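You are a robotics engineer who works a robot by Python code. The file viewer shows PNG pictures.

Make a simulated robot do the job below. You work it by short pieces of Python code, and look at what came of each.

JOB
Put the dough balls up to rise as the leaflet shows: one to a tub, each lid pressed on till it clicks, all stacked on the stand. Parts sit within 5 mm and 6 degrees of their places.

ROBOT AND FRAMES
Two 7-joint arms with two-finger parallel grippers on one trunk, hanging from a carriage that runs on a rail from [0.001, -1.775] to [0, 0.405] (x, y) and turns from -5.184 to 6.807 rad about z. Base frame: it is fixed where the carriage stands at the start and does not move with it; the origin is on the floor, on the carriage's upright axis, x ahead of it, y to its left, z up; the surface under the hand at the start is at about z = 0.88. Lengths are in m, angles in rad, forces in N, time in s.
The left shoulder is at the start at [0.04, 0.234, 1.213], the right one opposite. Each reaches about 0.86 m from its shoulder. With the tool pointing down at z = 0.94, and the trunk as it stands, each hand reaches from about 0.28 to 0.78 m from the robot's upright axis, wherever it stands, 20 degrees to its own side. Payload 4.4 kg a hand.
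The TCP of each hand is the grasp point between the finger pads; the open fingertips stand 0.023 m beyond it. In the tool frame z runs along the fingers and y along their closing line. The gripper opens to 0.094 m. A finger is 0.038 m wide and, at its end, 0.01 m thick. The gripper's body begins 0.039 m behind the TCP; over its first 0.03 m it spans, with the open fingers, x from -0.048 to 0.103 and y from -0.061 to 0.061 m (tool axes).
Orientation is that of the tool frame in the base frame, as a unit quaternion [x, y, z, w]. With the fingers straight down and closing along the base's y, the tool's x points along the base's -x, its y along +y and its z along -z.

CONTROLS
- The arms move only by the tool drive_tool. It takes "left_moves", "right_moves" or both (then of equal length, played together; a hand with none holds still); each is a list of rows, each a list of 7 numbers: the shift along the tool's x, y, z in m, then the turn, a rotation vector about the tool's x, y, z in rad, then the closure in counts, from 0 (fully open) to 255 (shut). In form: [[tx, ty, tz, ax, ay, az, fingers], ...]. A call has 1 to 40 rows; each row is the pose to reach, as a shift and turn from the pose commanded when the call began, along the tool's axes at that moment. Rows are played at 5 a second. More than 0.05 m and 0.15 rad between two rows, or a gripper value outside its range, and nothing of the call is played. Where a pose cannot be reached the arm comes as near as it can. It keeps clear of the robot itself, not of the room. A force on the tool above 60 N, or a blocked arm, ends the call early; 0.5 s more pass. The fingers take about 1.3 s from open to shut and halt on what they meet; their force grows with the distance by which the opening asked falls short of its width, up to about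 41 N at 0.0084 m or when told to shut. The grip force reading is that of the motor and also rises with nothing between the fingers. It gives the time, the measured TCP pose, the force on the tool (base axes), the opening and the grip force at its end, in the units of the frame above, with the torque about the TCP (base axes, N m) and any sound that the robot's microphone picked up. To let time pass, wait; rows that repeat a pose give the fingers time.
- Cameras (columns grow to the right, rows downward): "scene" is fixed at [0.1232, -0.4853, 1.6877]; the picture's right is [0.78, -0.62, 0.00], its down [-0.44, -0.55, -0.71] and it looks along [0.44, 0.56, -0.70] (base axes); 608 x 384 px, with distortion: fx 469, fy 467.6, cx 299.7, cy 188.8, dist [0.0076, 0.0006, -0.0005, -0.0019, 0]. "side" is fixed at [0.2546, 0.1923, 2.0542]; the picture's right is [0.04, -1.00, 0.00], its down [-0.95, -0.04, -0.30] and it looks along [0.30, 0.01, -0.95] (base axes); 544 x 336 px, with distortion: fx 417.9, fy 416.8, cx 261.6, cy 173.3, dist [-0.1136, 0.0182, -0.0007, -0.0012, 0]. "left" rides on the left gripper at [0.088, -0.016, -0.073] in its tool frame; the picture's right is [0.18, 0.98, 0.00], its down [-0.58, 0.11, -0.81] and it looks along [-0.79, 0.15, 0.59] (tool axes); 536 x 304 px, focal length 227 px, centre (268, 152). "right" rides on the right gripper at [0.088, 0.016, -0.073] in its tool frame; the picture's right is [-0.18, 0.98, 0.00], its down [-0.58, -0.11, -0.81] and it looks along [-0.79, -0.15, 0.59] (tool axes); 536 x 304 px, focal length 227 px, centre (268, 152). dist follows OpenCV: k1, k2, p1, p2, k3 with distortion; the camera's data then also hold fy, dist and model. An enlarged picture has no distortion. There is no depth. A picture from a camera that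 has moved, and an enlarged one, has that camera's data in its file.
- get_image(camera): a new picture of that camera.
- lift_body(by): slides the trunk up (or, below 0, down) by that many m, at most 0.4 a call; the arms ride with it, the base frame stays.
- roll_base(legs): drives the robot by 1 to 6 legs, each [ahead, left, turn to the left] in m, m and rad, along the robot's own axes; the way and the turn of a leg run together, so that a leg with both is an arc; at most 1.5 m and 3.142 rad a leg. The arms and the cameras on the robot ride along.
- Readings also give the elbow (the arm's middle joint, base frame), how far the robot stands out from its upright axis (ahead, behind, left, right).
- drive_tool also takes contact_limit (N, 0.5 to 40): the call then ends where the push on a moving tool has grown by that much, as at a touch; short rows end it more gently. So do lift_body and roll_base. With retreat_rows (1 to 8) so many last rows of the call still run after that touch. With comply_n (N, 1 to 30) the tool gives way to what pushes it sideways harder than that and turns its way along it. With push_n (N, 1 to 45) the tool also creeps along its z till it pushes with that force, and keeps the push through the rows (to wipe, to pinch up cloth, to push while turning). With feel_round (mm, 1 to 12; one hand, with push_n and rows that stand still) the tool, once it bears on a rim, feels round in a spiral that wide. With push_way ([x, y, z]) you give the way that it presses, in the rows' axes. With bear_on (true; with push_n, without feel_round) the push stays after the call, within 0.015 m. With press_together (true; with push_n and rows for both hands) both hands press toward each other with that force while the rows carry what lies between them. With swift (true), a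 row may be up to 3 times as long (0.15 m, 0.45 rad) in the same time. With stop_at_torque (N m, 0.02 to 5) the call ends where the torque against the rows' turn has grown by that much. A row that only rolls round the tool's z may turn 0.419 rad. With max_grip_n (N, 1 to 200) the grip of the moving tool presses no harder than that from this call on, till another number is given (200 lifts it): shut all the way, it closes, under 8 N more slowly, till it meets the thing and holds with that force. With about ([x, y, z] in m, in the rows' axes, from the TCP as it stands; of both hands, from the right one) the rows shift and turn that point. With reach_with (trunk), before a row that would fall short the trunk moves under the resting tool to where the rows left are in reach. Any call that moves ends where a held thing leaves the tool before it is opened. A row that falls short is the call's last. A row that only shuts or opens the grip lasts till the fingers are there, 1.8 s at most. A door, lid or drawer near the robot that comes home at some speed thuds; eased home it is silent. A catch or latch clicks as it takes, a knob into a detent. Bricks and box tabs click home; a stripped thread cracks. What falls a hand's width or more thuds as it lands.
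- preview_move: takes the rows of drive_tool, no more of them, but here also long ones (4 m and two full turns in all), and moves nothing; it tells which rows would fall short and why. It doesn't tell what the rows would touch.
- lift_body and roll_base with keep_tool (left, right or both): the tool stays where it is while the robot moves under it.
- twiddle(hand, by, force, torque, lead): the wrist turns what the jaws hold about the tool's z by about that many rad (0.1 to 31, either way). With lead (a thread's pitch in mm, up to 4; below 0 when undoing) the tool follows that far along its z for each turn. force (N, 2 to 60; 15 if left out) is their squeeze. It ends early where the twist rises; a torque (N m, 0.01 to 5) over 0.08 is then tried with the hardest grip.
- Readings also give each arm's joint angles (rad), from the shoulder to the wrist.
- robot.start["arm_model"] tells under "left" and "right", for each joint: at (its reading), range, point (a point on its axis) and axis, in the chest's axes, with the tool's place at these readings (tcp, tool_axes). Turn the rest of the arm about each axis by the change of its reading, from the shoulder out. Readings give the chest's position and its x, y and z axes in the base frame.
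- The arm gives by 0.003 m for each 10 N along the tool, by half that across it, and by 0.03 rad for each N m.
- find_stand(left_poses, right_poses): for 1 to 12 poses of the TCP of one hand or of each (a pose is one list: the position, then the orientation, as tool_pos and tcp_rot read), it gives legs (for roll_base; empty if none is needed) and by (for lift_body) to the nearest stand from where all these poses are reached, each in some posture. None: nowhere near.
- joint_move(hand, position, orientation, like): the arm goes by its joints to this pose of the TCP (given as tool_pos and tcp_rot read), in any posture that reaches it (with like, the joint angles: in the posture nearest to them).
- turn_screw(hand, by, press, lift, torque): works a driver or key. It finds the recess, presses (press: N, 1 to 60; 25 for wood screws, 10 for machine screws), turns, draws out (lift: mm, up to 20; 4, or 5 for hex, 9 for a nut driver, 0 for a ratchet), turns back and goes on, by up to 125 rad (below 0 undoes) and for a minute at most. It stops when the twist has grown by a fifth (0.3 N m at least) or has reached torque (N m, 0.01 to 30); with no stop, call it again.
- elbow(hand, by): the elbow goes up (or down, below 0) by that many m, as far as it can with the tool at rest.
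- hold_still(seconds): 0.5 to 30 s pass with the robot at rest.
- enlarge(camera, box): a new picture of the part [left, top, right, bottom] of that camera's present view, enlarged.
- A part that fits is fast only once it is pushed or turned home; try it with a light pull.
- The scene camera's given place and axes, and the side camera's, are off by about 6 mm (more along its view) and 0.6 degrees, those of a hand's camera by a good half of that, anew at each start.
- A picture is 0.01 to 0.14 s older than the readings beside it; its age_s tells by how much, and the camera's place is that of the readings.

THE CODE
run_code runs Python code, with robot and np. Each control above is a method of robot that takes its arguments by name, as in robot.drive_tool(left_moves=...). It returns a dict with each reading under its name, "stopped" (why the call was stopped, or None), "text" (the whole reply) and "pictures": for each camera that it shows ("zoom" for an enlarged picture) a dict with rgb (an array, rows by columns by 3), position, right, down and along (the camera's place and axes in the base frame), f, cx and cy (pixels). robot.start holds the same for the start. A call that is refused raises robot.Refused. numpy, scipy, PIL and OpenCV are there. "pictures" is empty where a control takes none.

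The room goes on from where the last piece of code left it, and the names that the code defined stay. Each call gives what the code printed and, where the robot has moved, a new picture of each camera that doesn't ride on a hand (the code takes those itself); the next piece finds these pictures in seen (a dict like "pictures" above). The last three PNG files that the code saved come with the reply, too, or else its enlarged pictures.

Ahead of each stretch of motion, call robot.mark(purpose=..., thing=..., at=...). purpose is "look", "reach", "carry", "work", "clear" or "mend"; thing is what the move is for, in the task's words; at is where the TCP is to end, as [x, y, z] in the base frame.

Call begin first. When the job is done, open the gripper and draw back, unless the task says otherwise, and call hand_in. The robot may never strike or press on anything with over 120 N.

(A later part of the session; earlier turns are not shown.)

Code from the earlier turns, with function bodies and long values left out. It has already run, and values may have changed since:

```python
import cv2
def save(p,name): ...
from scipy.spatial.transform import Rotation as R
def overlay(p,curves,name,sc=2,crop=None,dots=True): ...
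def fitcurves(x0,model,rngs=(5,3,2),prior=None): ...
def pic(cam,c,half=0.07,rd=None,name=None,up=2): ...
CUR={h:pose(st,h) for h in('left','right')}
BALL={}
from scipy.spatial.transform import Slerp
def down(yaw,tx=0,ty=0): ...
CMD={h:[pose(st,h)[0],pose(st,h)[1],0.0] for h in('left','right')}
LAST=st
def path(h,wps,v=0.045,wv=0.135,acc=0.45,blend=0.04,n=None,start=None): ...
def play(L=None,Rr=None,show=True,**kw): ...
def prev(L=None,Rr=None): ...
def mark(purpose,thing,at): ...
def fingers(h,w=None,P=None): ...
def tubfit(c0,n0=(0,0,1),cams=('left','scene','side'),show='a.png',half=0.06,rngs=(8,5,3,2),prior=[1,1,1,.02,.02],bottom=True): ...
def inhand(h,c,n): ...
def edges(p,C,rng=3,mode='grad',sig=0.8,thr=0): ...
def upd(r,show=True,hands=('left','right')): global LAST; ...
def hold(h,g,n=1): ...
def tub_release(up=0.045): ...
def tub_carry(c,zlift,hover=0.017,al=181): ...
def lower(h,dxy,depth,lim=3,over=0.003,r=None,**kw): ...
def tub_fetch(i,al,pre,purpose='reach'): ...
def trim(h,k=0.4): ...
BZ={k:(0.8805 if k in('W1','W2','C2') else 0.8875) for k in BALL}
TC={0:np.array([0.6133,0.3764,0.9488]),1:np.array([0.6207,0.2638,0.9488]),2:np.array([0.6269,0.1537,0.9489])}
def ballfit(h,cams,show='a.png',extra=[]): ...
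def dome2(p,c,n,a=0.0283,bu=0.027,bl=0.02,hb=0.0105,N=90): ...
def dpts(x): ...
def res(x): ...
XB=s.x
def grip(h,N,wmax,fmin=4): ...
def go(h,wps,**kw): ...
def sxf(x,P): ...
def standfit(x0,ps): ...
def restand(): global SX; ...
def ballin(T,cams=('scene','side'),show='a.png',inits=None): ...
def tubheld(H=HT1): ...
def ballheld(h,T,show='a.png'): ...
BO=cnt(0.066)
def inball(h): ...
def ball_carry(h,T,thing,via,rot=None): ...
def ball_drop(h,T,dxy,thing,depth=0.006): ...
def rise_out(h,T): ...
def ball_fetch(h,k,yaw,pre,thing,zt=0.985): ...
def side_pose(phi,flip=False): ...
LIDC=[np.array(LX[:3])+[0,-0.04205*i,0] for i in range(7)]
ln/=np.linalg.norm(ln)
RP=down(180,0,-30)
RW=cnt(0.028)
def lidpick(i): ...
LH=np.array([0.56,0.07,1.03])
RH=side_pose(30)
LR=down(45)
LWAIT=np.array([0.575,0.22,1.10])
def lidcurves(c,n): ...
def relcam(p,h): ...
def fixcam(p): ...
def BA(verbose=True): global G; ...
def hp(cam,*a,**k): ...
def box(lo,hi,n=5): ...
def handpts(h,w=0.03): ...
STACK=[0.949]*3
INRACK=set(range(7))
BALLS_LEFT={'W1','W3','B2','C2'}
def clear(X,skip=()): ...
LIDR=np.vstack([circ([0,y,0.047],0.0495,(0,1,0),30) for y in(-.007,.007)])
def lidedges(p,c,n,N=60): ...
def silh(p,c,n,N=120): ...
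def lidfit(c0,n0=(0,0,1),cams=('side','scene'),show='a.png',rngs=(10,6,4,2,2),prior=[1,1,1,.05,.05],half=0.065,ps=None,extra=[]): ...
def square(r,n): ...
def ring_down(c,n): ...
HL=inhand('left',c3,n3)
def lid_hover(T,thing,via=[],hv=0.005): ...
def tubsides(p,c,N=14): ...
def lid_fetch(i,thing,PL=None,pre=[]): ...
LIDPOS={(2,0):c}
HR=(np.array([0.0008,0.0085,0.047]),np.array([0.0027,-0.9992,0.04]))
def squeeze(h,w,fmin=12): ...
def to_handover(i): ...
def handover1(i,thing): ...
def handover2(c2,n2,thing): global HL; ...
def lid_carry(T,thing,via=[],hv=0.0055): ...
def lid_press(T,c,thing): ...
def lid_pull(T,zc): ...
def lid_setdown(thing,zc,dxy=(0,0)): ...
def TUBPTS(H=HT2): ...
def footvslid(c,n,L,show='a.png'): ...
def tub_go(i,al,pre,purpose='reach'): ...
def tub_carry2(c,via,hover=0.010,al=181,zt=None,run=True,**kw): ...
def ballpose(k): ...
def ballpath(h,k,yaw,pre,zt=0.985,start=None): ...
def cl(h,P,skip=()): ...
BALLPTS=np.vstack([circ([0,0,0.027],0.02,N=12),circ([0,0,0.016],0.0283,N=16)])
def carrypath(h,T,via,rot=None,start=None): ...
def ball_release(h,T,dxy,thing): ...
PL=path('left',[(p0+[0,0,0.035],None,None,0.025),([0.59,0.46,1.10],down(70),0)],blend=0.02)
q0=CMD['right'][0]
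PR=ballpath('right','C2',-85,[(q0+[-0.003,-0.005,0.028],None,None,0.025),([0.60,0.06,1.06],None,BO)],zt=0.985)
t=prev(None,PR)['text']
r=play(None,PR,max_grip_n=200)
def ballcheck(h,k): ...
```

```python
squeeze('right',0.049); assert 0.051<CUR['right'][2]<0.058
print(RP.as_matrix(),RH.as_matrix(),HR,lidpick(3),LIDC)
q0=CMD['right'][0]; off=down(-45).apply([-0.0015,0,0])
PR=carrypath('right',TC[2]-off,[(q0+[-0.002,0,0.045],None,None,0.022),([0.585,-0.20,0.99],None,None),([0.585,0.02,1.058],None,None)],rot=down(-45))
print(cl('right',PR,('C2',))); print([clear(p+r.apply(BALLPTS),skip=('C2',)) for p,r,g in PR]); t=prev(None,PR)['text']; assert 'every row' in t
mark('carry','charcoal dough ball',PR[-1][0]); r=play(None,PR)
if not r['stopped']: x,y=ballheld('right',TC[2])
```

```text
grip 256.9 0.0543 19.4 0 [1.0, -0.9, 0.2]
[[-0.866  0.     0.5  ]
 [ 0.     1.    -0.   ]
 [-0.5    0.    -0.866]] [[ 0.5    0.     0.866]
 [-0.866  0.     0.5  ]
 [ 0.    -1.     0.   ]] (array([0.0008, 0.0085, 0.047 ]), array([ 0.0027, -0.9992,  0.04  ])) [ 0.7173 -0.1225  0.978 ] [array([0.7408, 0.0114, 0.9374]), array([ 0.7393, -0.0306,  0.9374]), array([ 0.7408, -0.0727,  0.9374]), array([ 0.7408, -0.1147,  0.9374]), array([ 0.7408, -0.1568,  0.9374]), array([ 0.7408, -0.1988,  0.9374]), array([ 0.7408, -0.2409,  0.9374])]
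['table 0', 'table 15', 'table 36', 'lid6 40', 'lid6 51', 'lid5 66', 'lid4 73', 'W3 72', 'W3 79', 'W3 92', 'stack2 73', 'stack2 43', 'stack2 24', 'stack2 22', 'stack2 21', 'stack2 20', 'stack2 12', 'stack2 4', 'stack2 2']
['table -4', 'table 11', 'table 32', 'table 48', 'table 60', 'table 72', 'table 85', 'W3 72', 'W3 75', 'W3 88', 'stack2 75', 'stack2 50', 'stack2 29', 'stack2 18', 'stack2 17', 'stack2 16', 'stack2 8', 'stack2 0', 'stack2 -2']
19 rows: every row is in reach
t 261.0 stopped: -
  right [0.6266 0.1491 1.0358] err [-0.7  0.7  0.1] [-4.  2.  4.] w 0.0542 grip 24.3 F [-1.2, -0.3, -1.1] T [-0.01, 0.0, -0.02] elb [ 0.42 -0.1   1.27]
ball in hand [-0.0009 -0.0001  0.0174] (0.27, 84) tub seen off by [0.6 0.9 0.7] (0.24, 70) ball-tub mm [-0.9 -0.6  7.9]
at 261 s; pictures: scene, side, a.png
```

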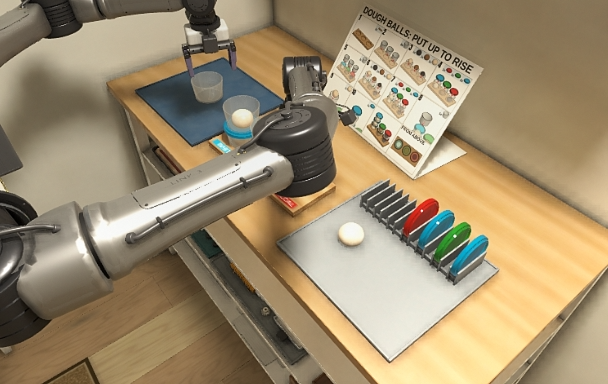

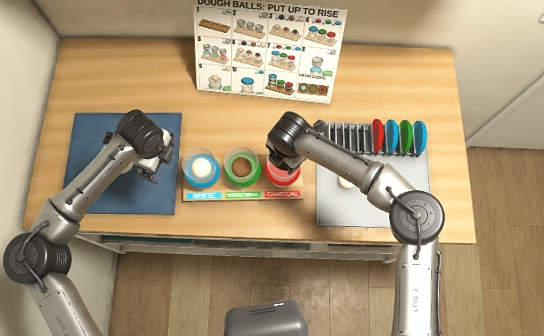

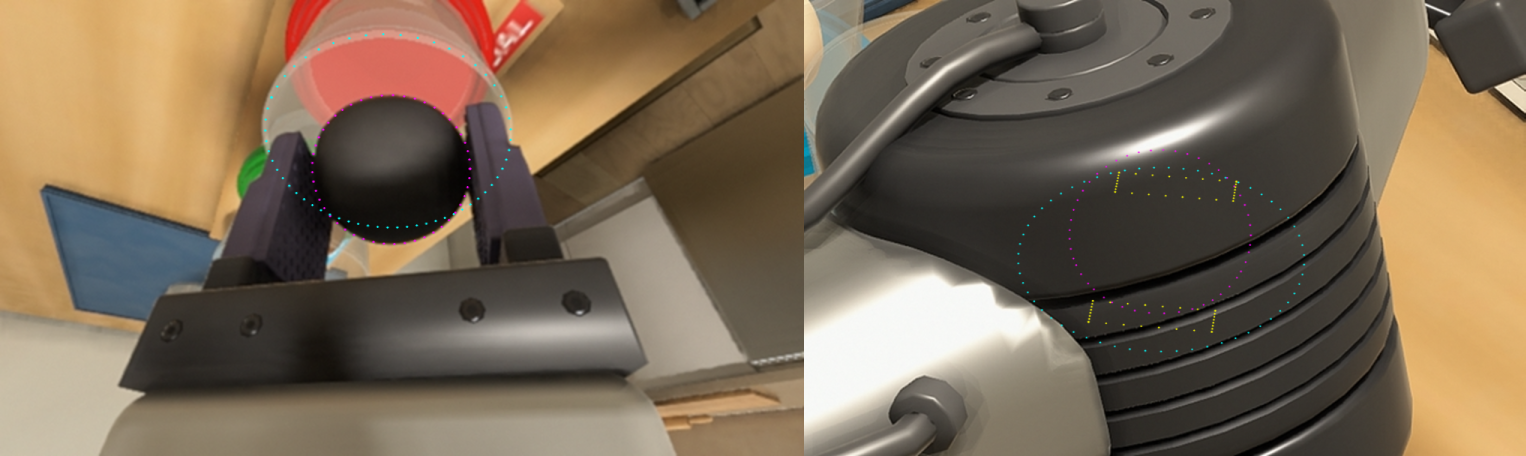

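```python
ball_release('right',TC[2],(0.0005,0.0003),'charcoal dough ball'); BALLS_LEFT.discard('C2')
x=ballin(TC[2],cams=('right',))
print(LH,LWAIT,RW,HL,LAST['right_joint angles'],LAST['left_joint angles'],[ (k,LAST[k]) for k in LAST if 'chest' in k])
```

```text
t 261.7 stopped: -
  right [0.6267 0.1493 1.0358] err [-0.6  0.9  0.1] [-4.  2.  4.] w 0.0591 grip 0.0 F [-0.2, 0.3, 1.2] T [-0.05, 0.01, 0.04] elb [ 0.42 -0.1   1.27]
ball [0.6261 0.1498 0.966 ] off centre mm [-0.2  0.3] (0.27, 90)
[0.56 0.07 1.03] [0.575 0.22  1.1  ] 179.04255319148936 (array([-0.0002, -0.    ,  0.0328]), array([ 0.0097,  0.0175, -0.9998])) [1.648, 0.209, -1.888, 1.18, 1.759, -1.326, -1.386] [1.499, 0.728, -1.428, 1.471, 1.51, -1.655, -1.222] [('chest position', [0.0001, 0.1709, 1.2522]), ('chest axes', [[0.9992, 0.0401, 0.0], [-0.0401, 0.9992, 0.0], [0.0, 0.0, 1.0]])]
at 262 s; pictures: scene, side, a.png
```

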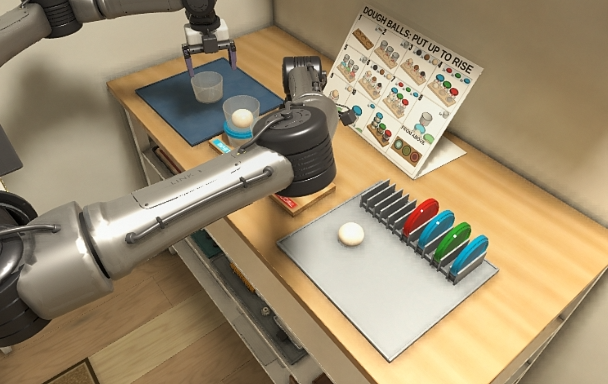

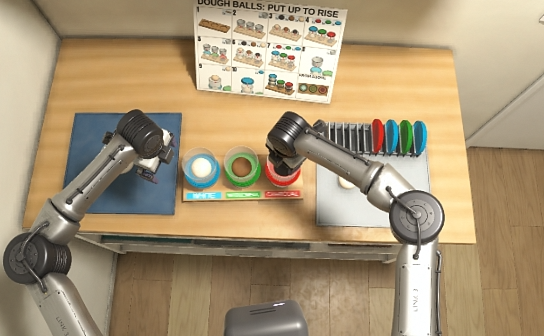

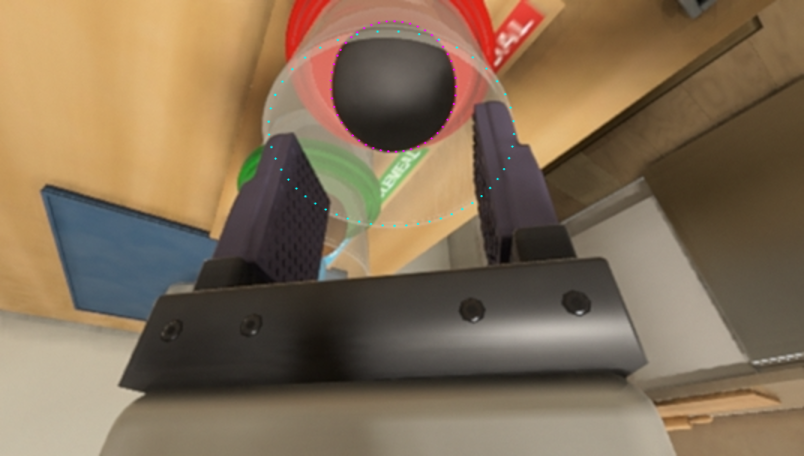

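```python
LH=np.array([0.56,0.07,1.045]); LWAIT=np.array([0.575,0.22,1.115])
q0=CMD['right'][0]; pk=lidpick(3); back=-RP.apply([0,0,1]); sl=Slerp([0,1],R.concatenate([CMD['right'][1],RP]))
PR=path('right',[(q0+[0,-0.004,0.03],sl(0.04),None,0.025),(pk+back*0.085,RP,RW),(pk+back*0.035,RP,RW,0.03),(pk,RP,RW,0.018)],blend=0.03)
PL=path('left',[(LWAIT,LR,0)],v=0.03); PL=hold('left',0,len(PR)-len(PL)-1)+PL
print(len(PR),cl('right',PR,('lid3',))); t=prev(PL,PR)['text']
print([round(float(np.linalg.norm(a[0]-b[0])),2) for a,b in zip(PL,PR)])
```

```text
24 ['stack2 7', 'stack2 22', 'stack2 29', 'stack2 28', 'stack2 27', 'stack2 27', 'stack2 29', 'stack2 33', 'stack2 40', 'stack2 49', 'stack2 61', 'stack2 74', 'stack2 89', 'W3 98', 'lid4 93', 'lid4 82', 'lid4 73', 'lid4 66', 'lid4 58', 'lid4 36', 'lid4 9', 'lid4 5', 'lid4 5', 'lid4 5']
24 rows: every row is in reach
[0.32, 0.32, 0.33, 0.35, 0.36, 0.38, 0.39, 0.41, 0.43, 0.44, 0.46, 0.47, 0.48, 0.48, 0.47, 0.46, 0.45, 0.44, 0.43, 0.42, 0.4, 0.39, 0.39]
at 262 s; pictures: scene, side
```

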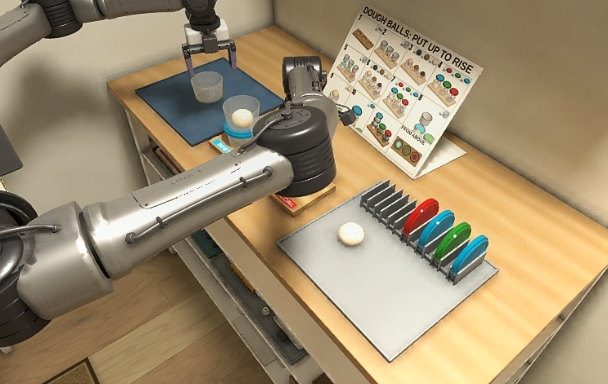

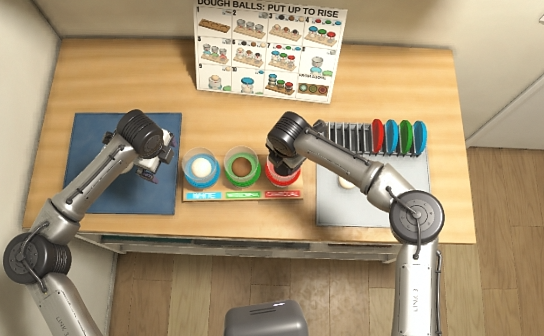

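```python
ims=[]
for cam in('scene','side'):
    S=pic(cam,[0.741,-0.18,0.94],0.09); cs=[]
    for i in(3,4,5,6): cs+=lidcurves(LIDC[i],ln)
    ims.append(overlay(S,cs,None,2))
H=min(i.shape[0] for i in ims); save(cv2.resize(np.hstack([cv2.resize(i,(int(i.shape[1]*H/i.shape[0]),H)) for i in ims]),None,fx=.85,fy=.85,interpolation=cv2.INTER_AREA),'a.png')
```

```text
at 262 s; pictures: a.png
```

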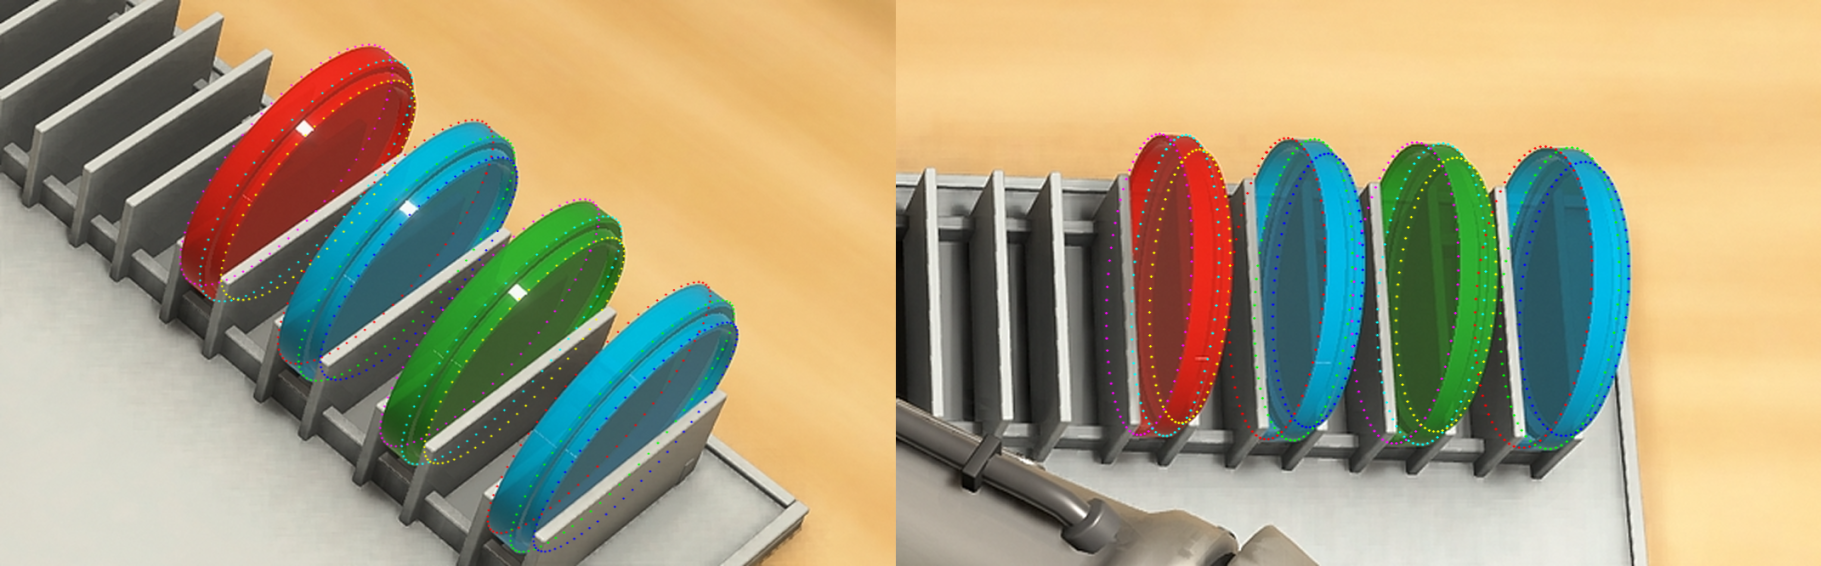

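```python
mark('reach','red lid',pk); r=play(PL,PR,max_grip_n=200)
z=hp('right'); overlay(z,lidcurves(LIDC[3],ln)+[fingers('right')],'b.png',1.6)
x=ballin(TC[2])
for i in range(3): c_,n_=tubfit(TC[i],cams=('scene','side'),rngs=(4,3,2,2),prior=[1,1,1,.01,.01],bottom=False,show=None)
```

```text
t 267.0 stopped: -
  left [0.5739 0.2191 1.1161] err [-1.1 -0.9  1.1] [2. 1. 0.] w 0.0922 grip 0.0 F [-0.4, -0.6, 0.5] T [-0.01, -0.01, -0.01] elb [0.39 0.49 1.24]
  right [ 0.7173 -0.1215  0.9777] err [-0.   1.  -0.3] [-5.  6.  3.] w 0.0273 grip 0.1 F [0.1, 0.1, 0.0] T [-0.01, 0.01, -0.03] elb [ 0.37 -0.26  1.24]
ball [0.626  0.1487 0.9667] off centre mm [-0.3 -0.8] (0.52, 173)
tub rim [0.6133 0.3746 1.0094] tilt deg [0.06 0.09] foot [0.6132 0.3745 0.9519] (0.2, 154)
tub rim [0.6209 0.2638 1.0093] tilt deg [-0.01  0.11] foot [0.6209 0.2637 0.9518] (0.23, 148)
tub rim [0.6262 0.1494 1.0098] tilt deg [-0.03  0.06] foot [0.6263 0.1494 0.9523] (0.24, 215)
at 267 s; pictures: scene, side, b.png, a.png
```

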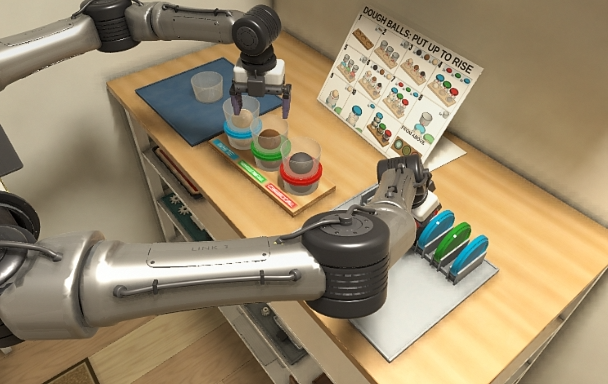

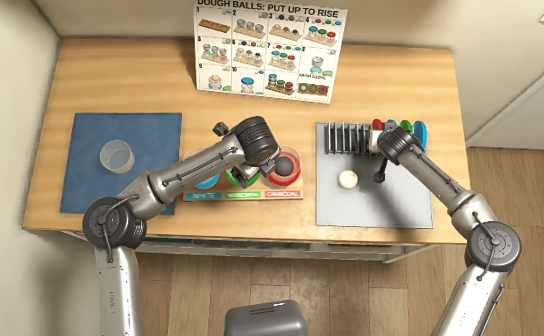

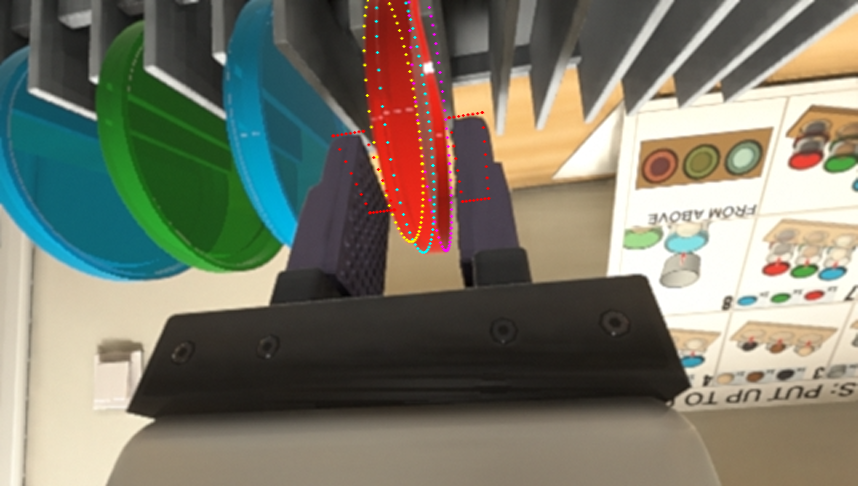

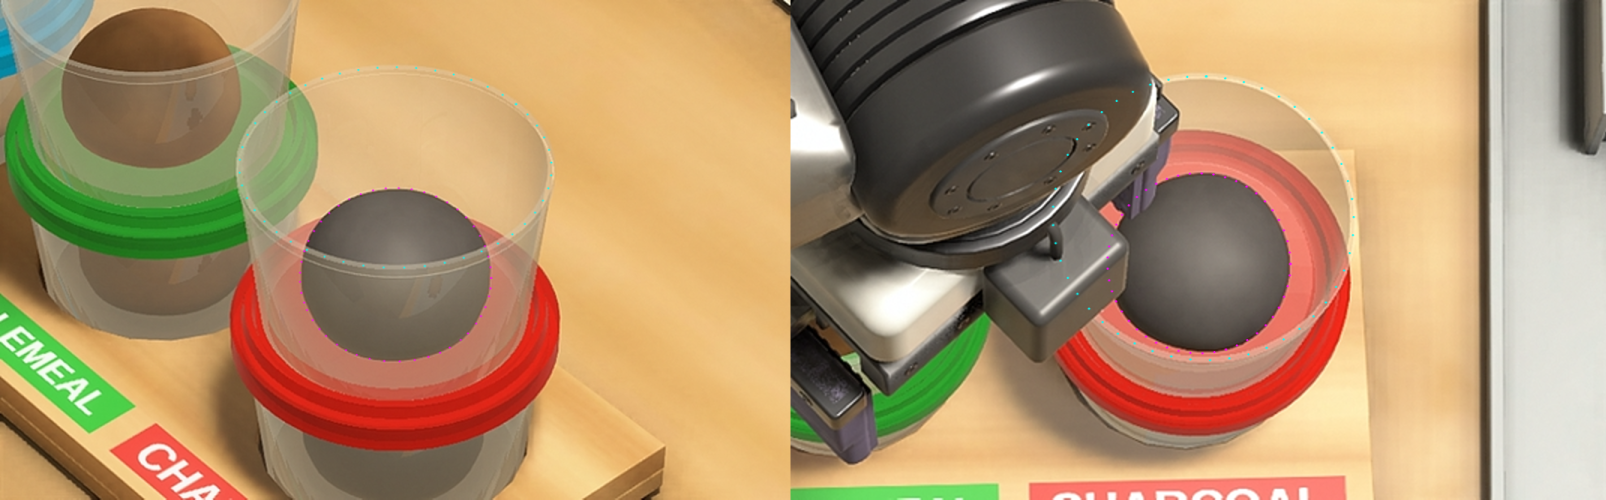

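```python
TC[1]=np.array([0.6206,0.2635,1.0097]); TC[2]=np.array([0.6263,0.1495,1.0098])
PRx=to_handover(3); INRACK.discard(3)
a=[clear(p+r.apply(LIDR),skip=('rack',)) for p,r,g in PRx]; b=[clear(p+r.apply(handpts('right',0.014))) for p,r,g in PRx]; print(a,b); INRACK.add(3)
assert min(int(s.split()[1]) for s in a+b if s.startswith('stack'))>15
c2,n2=handover1(3,'red lid')
```

```text
['table 2', 'table 13', 'lid4 26', 'lid4 26', 'lid4 22', 'lid4 19', 'lid4 27', 'lid4 45', 'lid4 58', 'W3 66', 'W3 64', 'W3 66', 'W3 71', 'W3 77', 'stack2 71', 'stack2 58', 'stack2 48', 'stack2 40', 'stack2 35', 'stack2 34', 'stack2 34'] ['lid4 12', 'lid4 12', 'lid4 12', 'lid4 20', 'lid4 39', 'lid4 63', 'lid4 90', 'W3 100', 'W3 97', 'W3 94', 'W3 93', 'W3 92', 'W3 93', 'table 95', 'table 96', 'stack2 97', 'stack2 90', 'stack2 84', 'stack2 79', 'stack2 76', 'stack2 75']
grip 268.5 0.013 24.3 0 [0.0, 0.0, -0.1]
['table 3', 'lid4 27', 'lid4 23', 'lid4 27', 'lid4 58', 'W3 64']
25 rows: every row is in reach
t 274.0 stopped: -
  left [0.5626 0.0705 1.0904] err [0.5 0.4 1. ] [ 1. -2.  3.] w 0.0922 grip 0.0 F [-1.0, -0.1, 0.5] T [0.01, -0.01, -0.05] elb [0.4  0.36 1.23]
  right [0.5183 0.045  1.0508] err [-1.  -1.5 -1. ] [-1.  1.  8.] w 0.013 grip 24.4 F [0.4, -0.7, -0.5] T [-0.04, -0.01, -0.01] elb [ 0.33 -0.31  1.22]
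lid [0.5596 0.0689 1.0425] tilt deg [1.38 0.55] (0.42, 267)
  right (array([0.0007, 0.0078, 0.0469]), array([ 0.0043, -0.9997,  0.0241]))
  left (array([-0.0013, -0.0006,  0.0476]), array([-0.0119, -0.0013, -0.9999]))
lid [0.5594 0.0685 1.0417] tilt deg [1.39 0.58] (0.23, 91)
  left cam only (array([-0.0016, -0.0005,  0.0484]), array([-0.0116, -0.0016, -0.9999]))
at 274 s; pictures: scene, side, a.png
```

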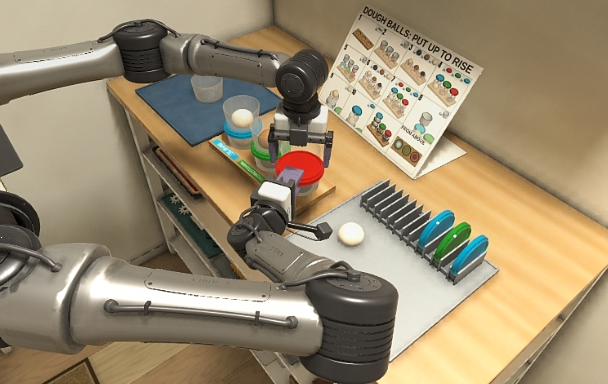

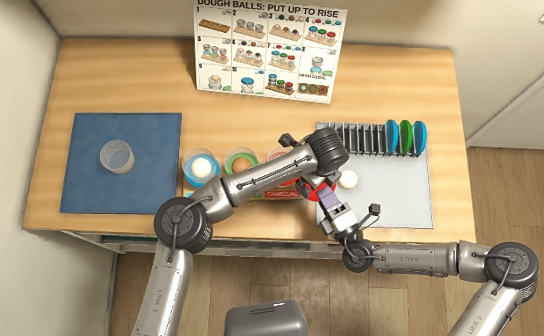

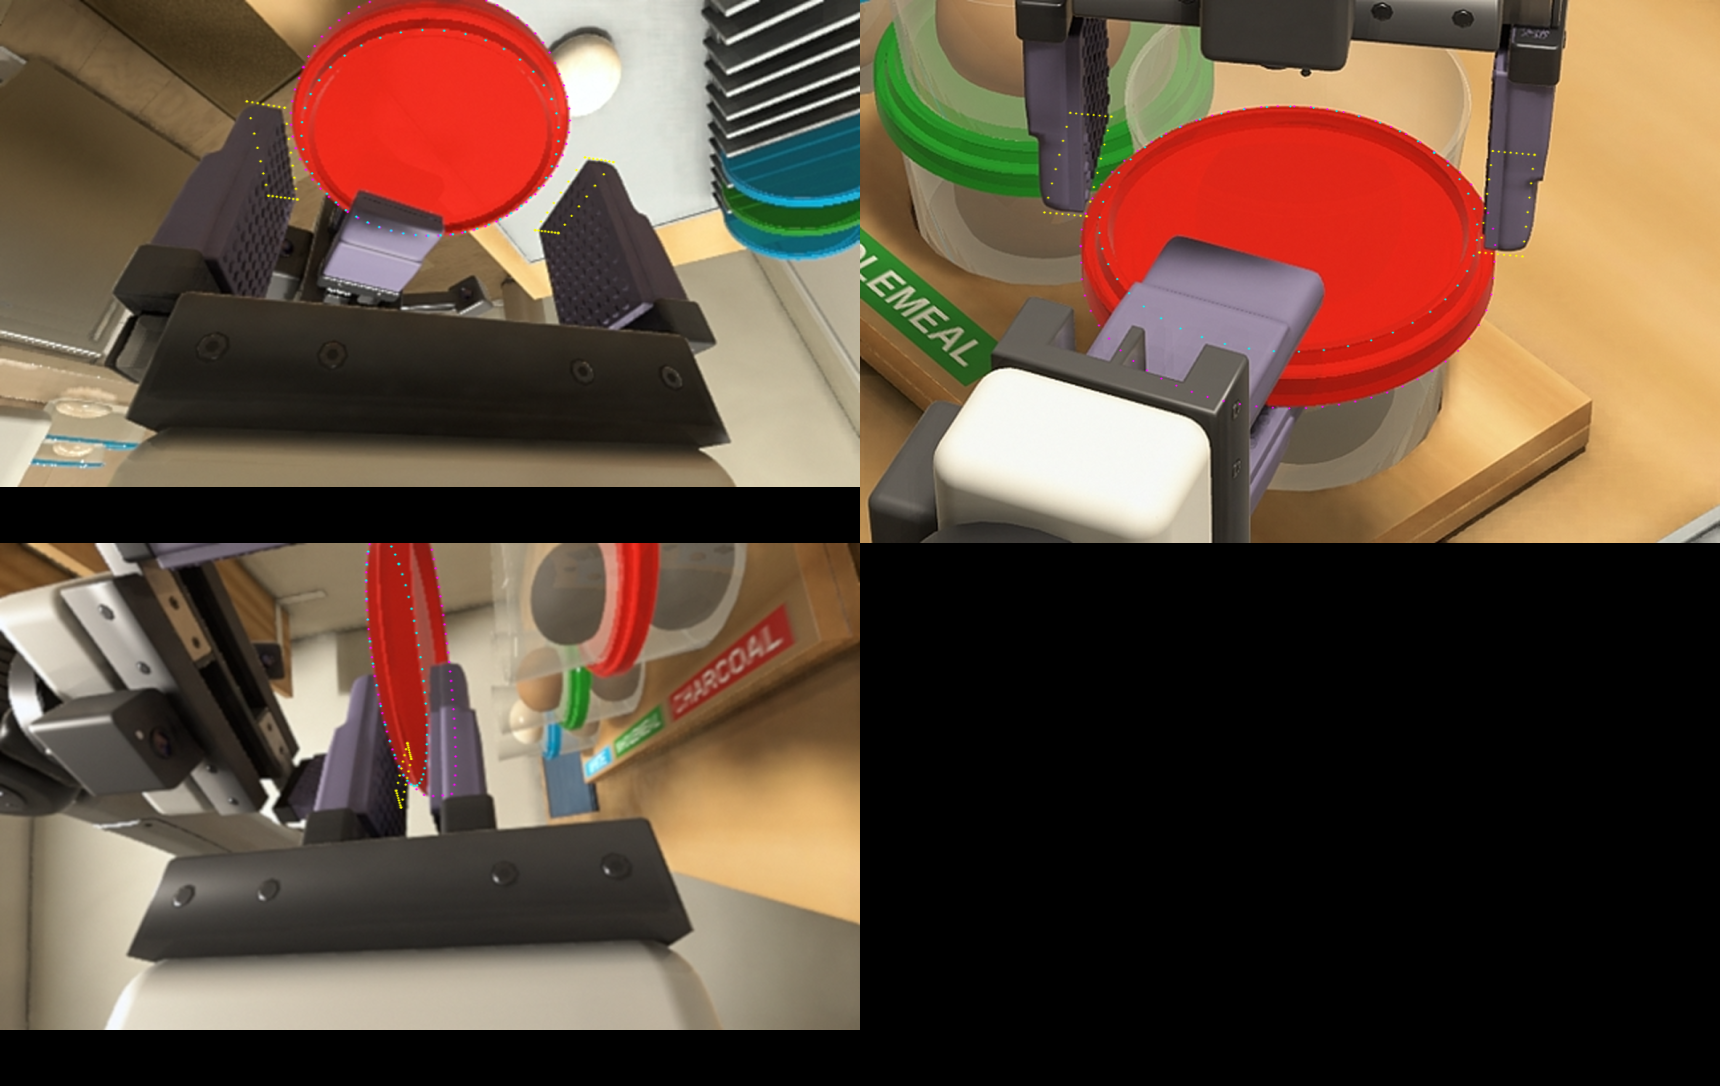

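```python
handover2(c2,n2,'red lid'); trim('left')
c,n=lid_carry(TC[2],'red lid')
```

```text
t 275.4 stopped: -
  left [0.5612 0.0701 1.0742] err [1.2 1.1 1.9] [-1. -2.  3.] w 0.0922 grip 0.0 F [-1.1, -1.2, 1.6] T [-0.05, 0.02, 0.03] elb [0.4  0.36 1.22]
lid [0.5598 0.0695 1.0413] tilt deg [1.42 0.58] (0.21, 107)
  before grip (array([ 0.0001, -0.0001,  0.0327]), array([-0.0118, -0.0006, -0.9999]))
grip 276.4 0.087 32.4 0 [-0.5, 0.8, 1.7]
lid [0.5593 0.0691 1.0405] tilt deg [1.4  1.28] (0.28, 170)
  held (array([-0.0002,  0.0002,  0.0333]), array([-0.0026, -0.0096, -1.    ])) 0.087 0.0276
['stack2 27', 'stack2 26', 'stack2 26', 'stack2 25', 'stack2 23', 'stack2 13', 'stack2 7', 'stack2 5']
t 279.7 stopped: -
  left [0.6266 0.1498 1.048 ] err [ 0.3  0.1 -0.6] [ 4.  2. -1.] w 0.087 grip 32.5 F [0.5, 0.7, 0.4] T [0.01, -0.01, -0.04] elb [0.41 0.39 1.21]
  right [0.474  0.0213 1.0529] err [-2.  -0.2  1.1] [1. 2. 5.] w 0.0276 grip 0.1 F [-0.2, -0.5, 0.0] T [0.02, -0.02, 0.02] elb [ 0.29 -0.35  1.21]
lid [0.6266 0.1496 1.0156] tilt deg [ 0.2  -0.07] (0.3, 249)
(array([-0.0002,  0.0002,  0.033 ]), array([ 0.0018,  0.0011, -1.    ])) lid-tub mm [0.3 0.1 5.8]
at 280 s; pictures: scene, side, a.png
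```

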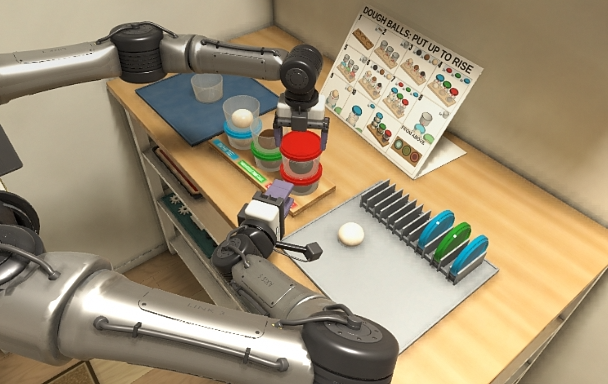

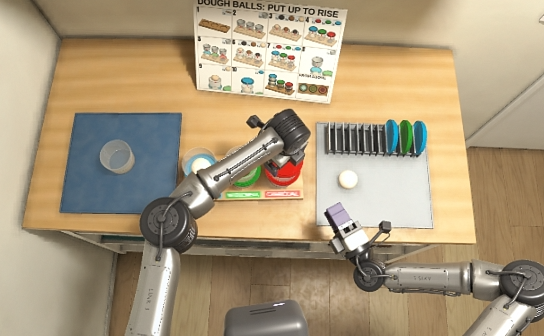

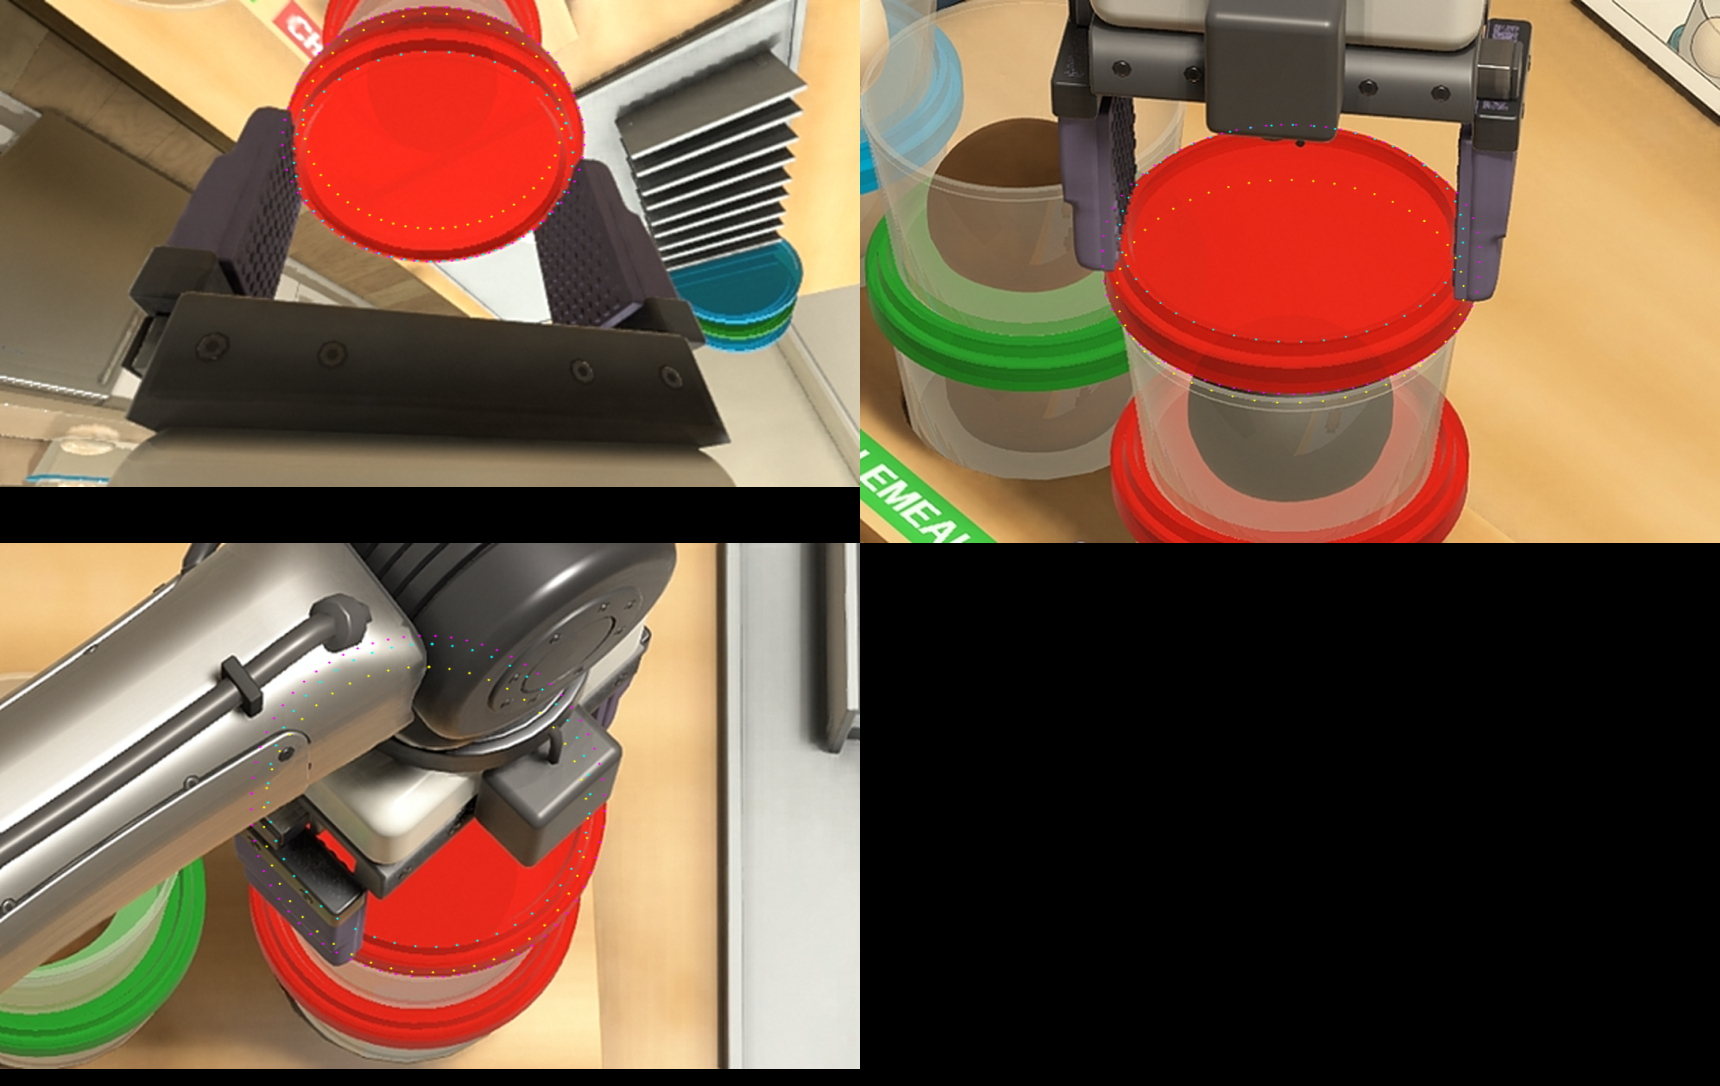

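```python
def lid_pull(T,zc,up=0.0025):
    p0,r0,g=CMD['left']; S0=pic('scene',T-[0,0,.022],0.045); pu=np.r_[p0[:2],zc+up]
    r=play([((p0+pu)/2,r0,g),(pu,r0,g),(pu,r0,g)]); S1=pic('scene',T-[0,0,.022],0.045)
    save(cv2.resize(np.hstack([S0['rgb'][90:,150:460],S1['rgb'][90:,150:460]]),None,fx=2.3,fy=2.3,interpolation=cv2.INTER_CUBIC),'a.png')
ok,c1,zc=lid_press(TC[2],c,'red lid'); print(ok,c1,zc)
if ok: lid_pull(TC[2],zc)
```

```text
t 281.5 stopped: - heard: snap
  left [0.6261 0.1493 1.0353] err [-0.1 -0.4  6. ] [ 2.  5. -1.] w 0.087 grip 32.3 F [-2.8, 1.7, 11.1] T [0.05, 0.17, 0.0] elb [0.4  0.39 1.21]
lid [0.627  0.1491 1.0026] tilt deg [ 0.38 -0.01] (0.37, 246)
  went down 0.0133 lid-tub mm [ 0.7 -0.4 -7.2]
True [0.627  0.1491 1.0026] 1.0353
t 282.7 stopped: -
  left [0.6257 0.1502 1.0375] err [-0.5  0.5 -0.3] [ 4.  2. -1.] w 0.087 grip 32.2 F [0.4, 0.8, 0.6] T [-0.02, -0.01, 0.02] elb [0.4  0.39 1.21]
at 283 s; pictures: scene, side, a.png
```

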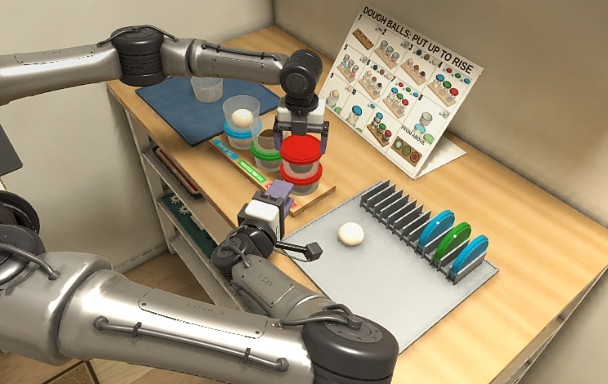

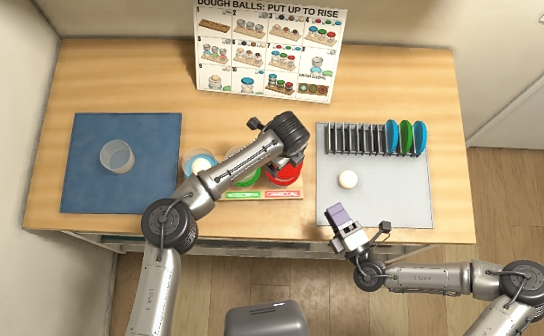

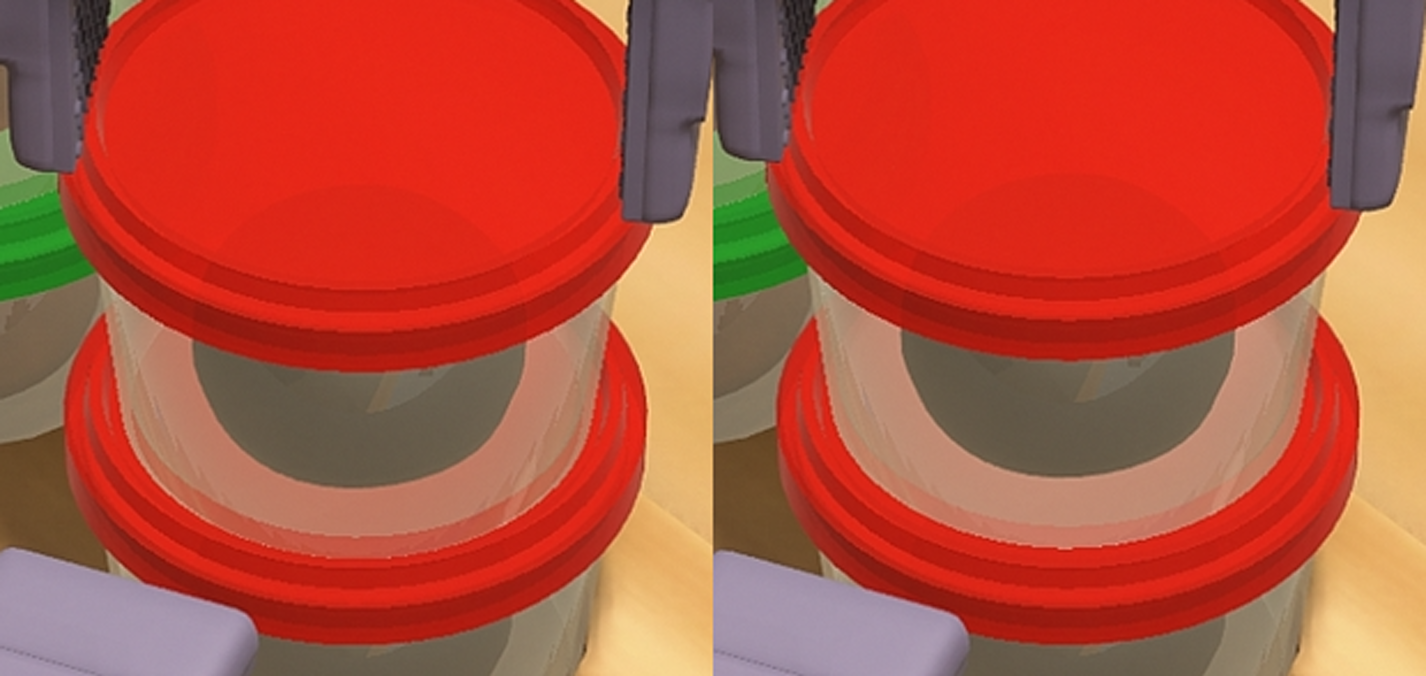

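```python
lid_setdown('red lid',zc,(0.0005,0)); STACK[2]=1.018
c,n=lidfit(np.r_[TC[2][:2],1.003],cams=('left','scene','side'),rngs=(5,3,2),prior=[1,1,1,.02,.02]); LIDPOS[(2,1)]=c; print(inhand('left',c,n))
```

```text
down [0.6262 0.1492 1.037 ] [-0.2, 0.8, 0.6]
open 0.0936
lid [0.6262 0.149  1.0034] tilt deg [ 0.34 -0.31] (0.33, 276)
(array([0.    , 0.0003, 0.0329]), array([ 0.001 ,  0.0055, -1.    ]))
at 284 s; pictures: scene, side, a.png
```

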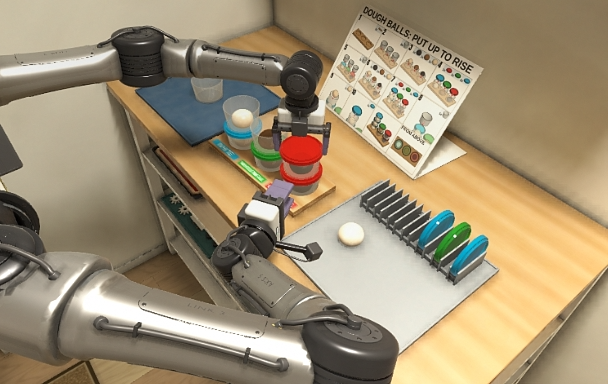

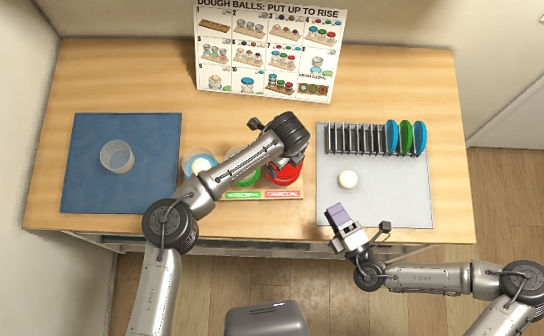

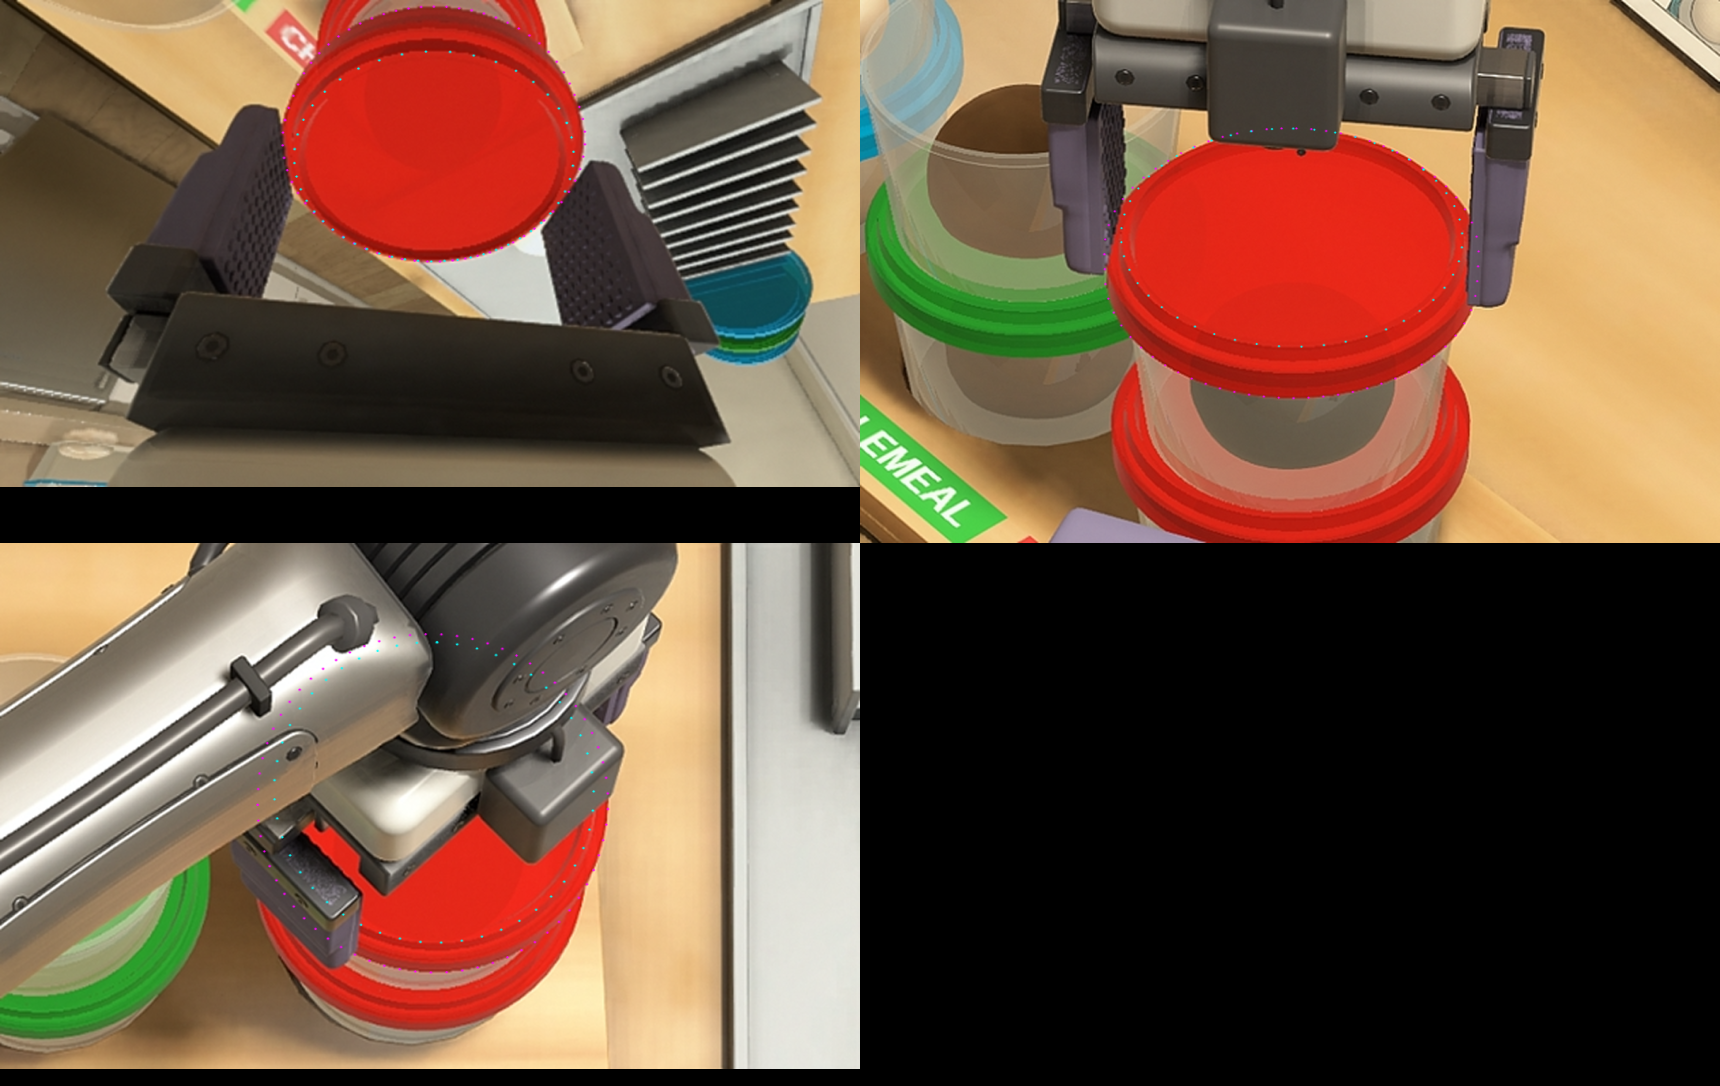

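```python
p0=CMD['left'][0]; PL=path('left',[(p0+[0,0,0.035],None,0,0.018),([0.612,0.152,1.118],LR,0,0.03)],blend=0.015)
lid_fetch(5,'green lid',PL)
c,n=lidfit(LIDPOS[(2,1)],cams=('scene','left'),rngs=(5,3,2),prior=[1,1,1,.02,.02],show=None)
```

```text
['table 102', 'table 102', 'table 105', 'table 101', 'W3 103', 'W3 105', 'lid4 106', 'lid4 81', 'lid4 58', 'lid6 8', 'lid6 5']
22 rows: every row is in reach
t 289.0 stopped: -
  left [0.6117 0.151  1.1179] err [-0.3 -1.  -0.1] [ 4.  2. -1.] w 0.0936 grip 0.1 F [-0.7, 0.0, 0.1] T [-0.03, 0.02, 0.01] elb [0.41 0.4  1.25]
  right [ 0.7161 -0.2061  0.9766] err [-1.2  0.5 -1.4] [-3.  2.  5.] w 0.0276 grip 0.1 F [0.1, -0.4, 0.0] T [-0.01, -0.02, 0.02] elb [ 0.34 -0.29  1.22]
lid [0.6267 0.1492 1.0029] tilt deg [0.14 0.02] (0.25, 185)
at 289 s; pictures: scene, side, b.png
```

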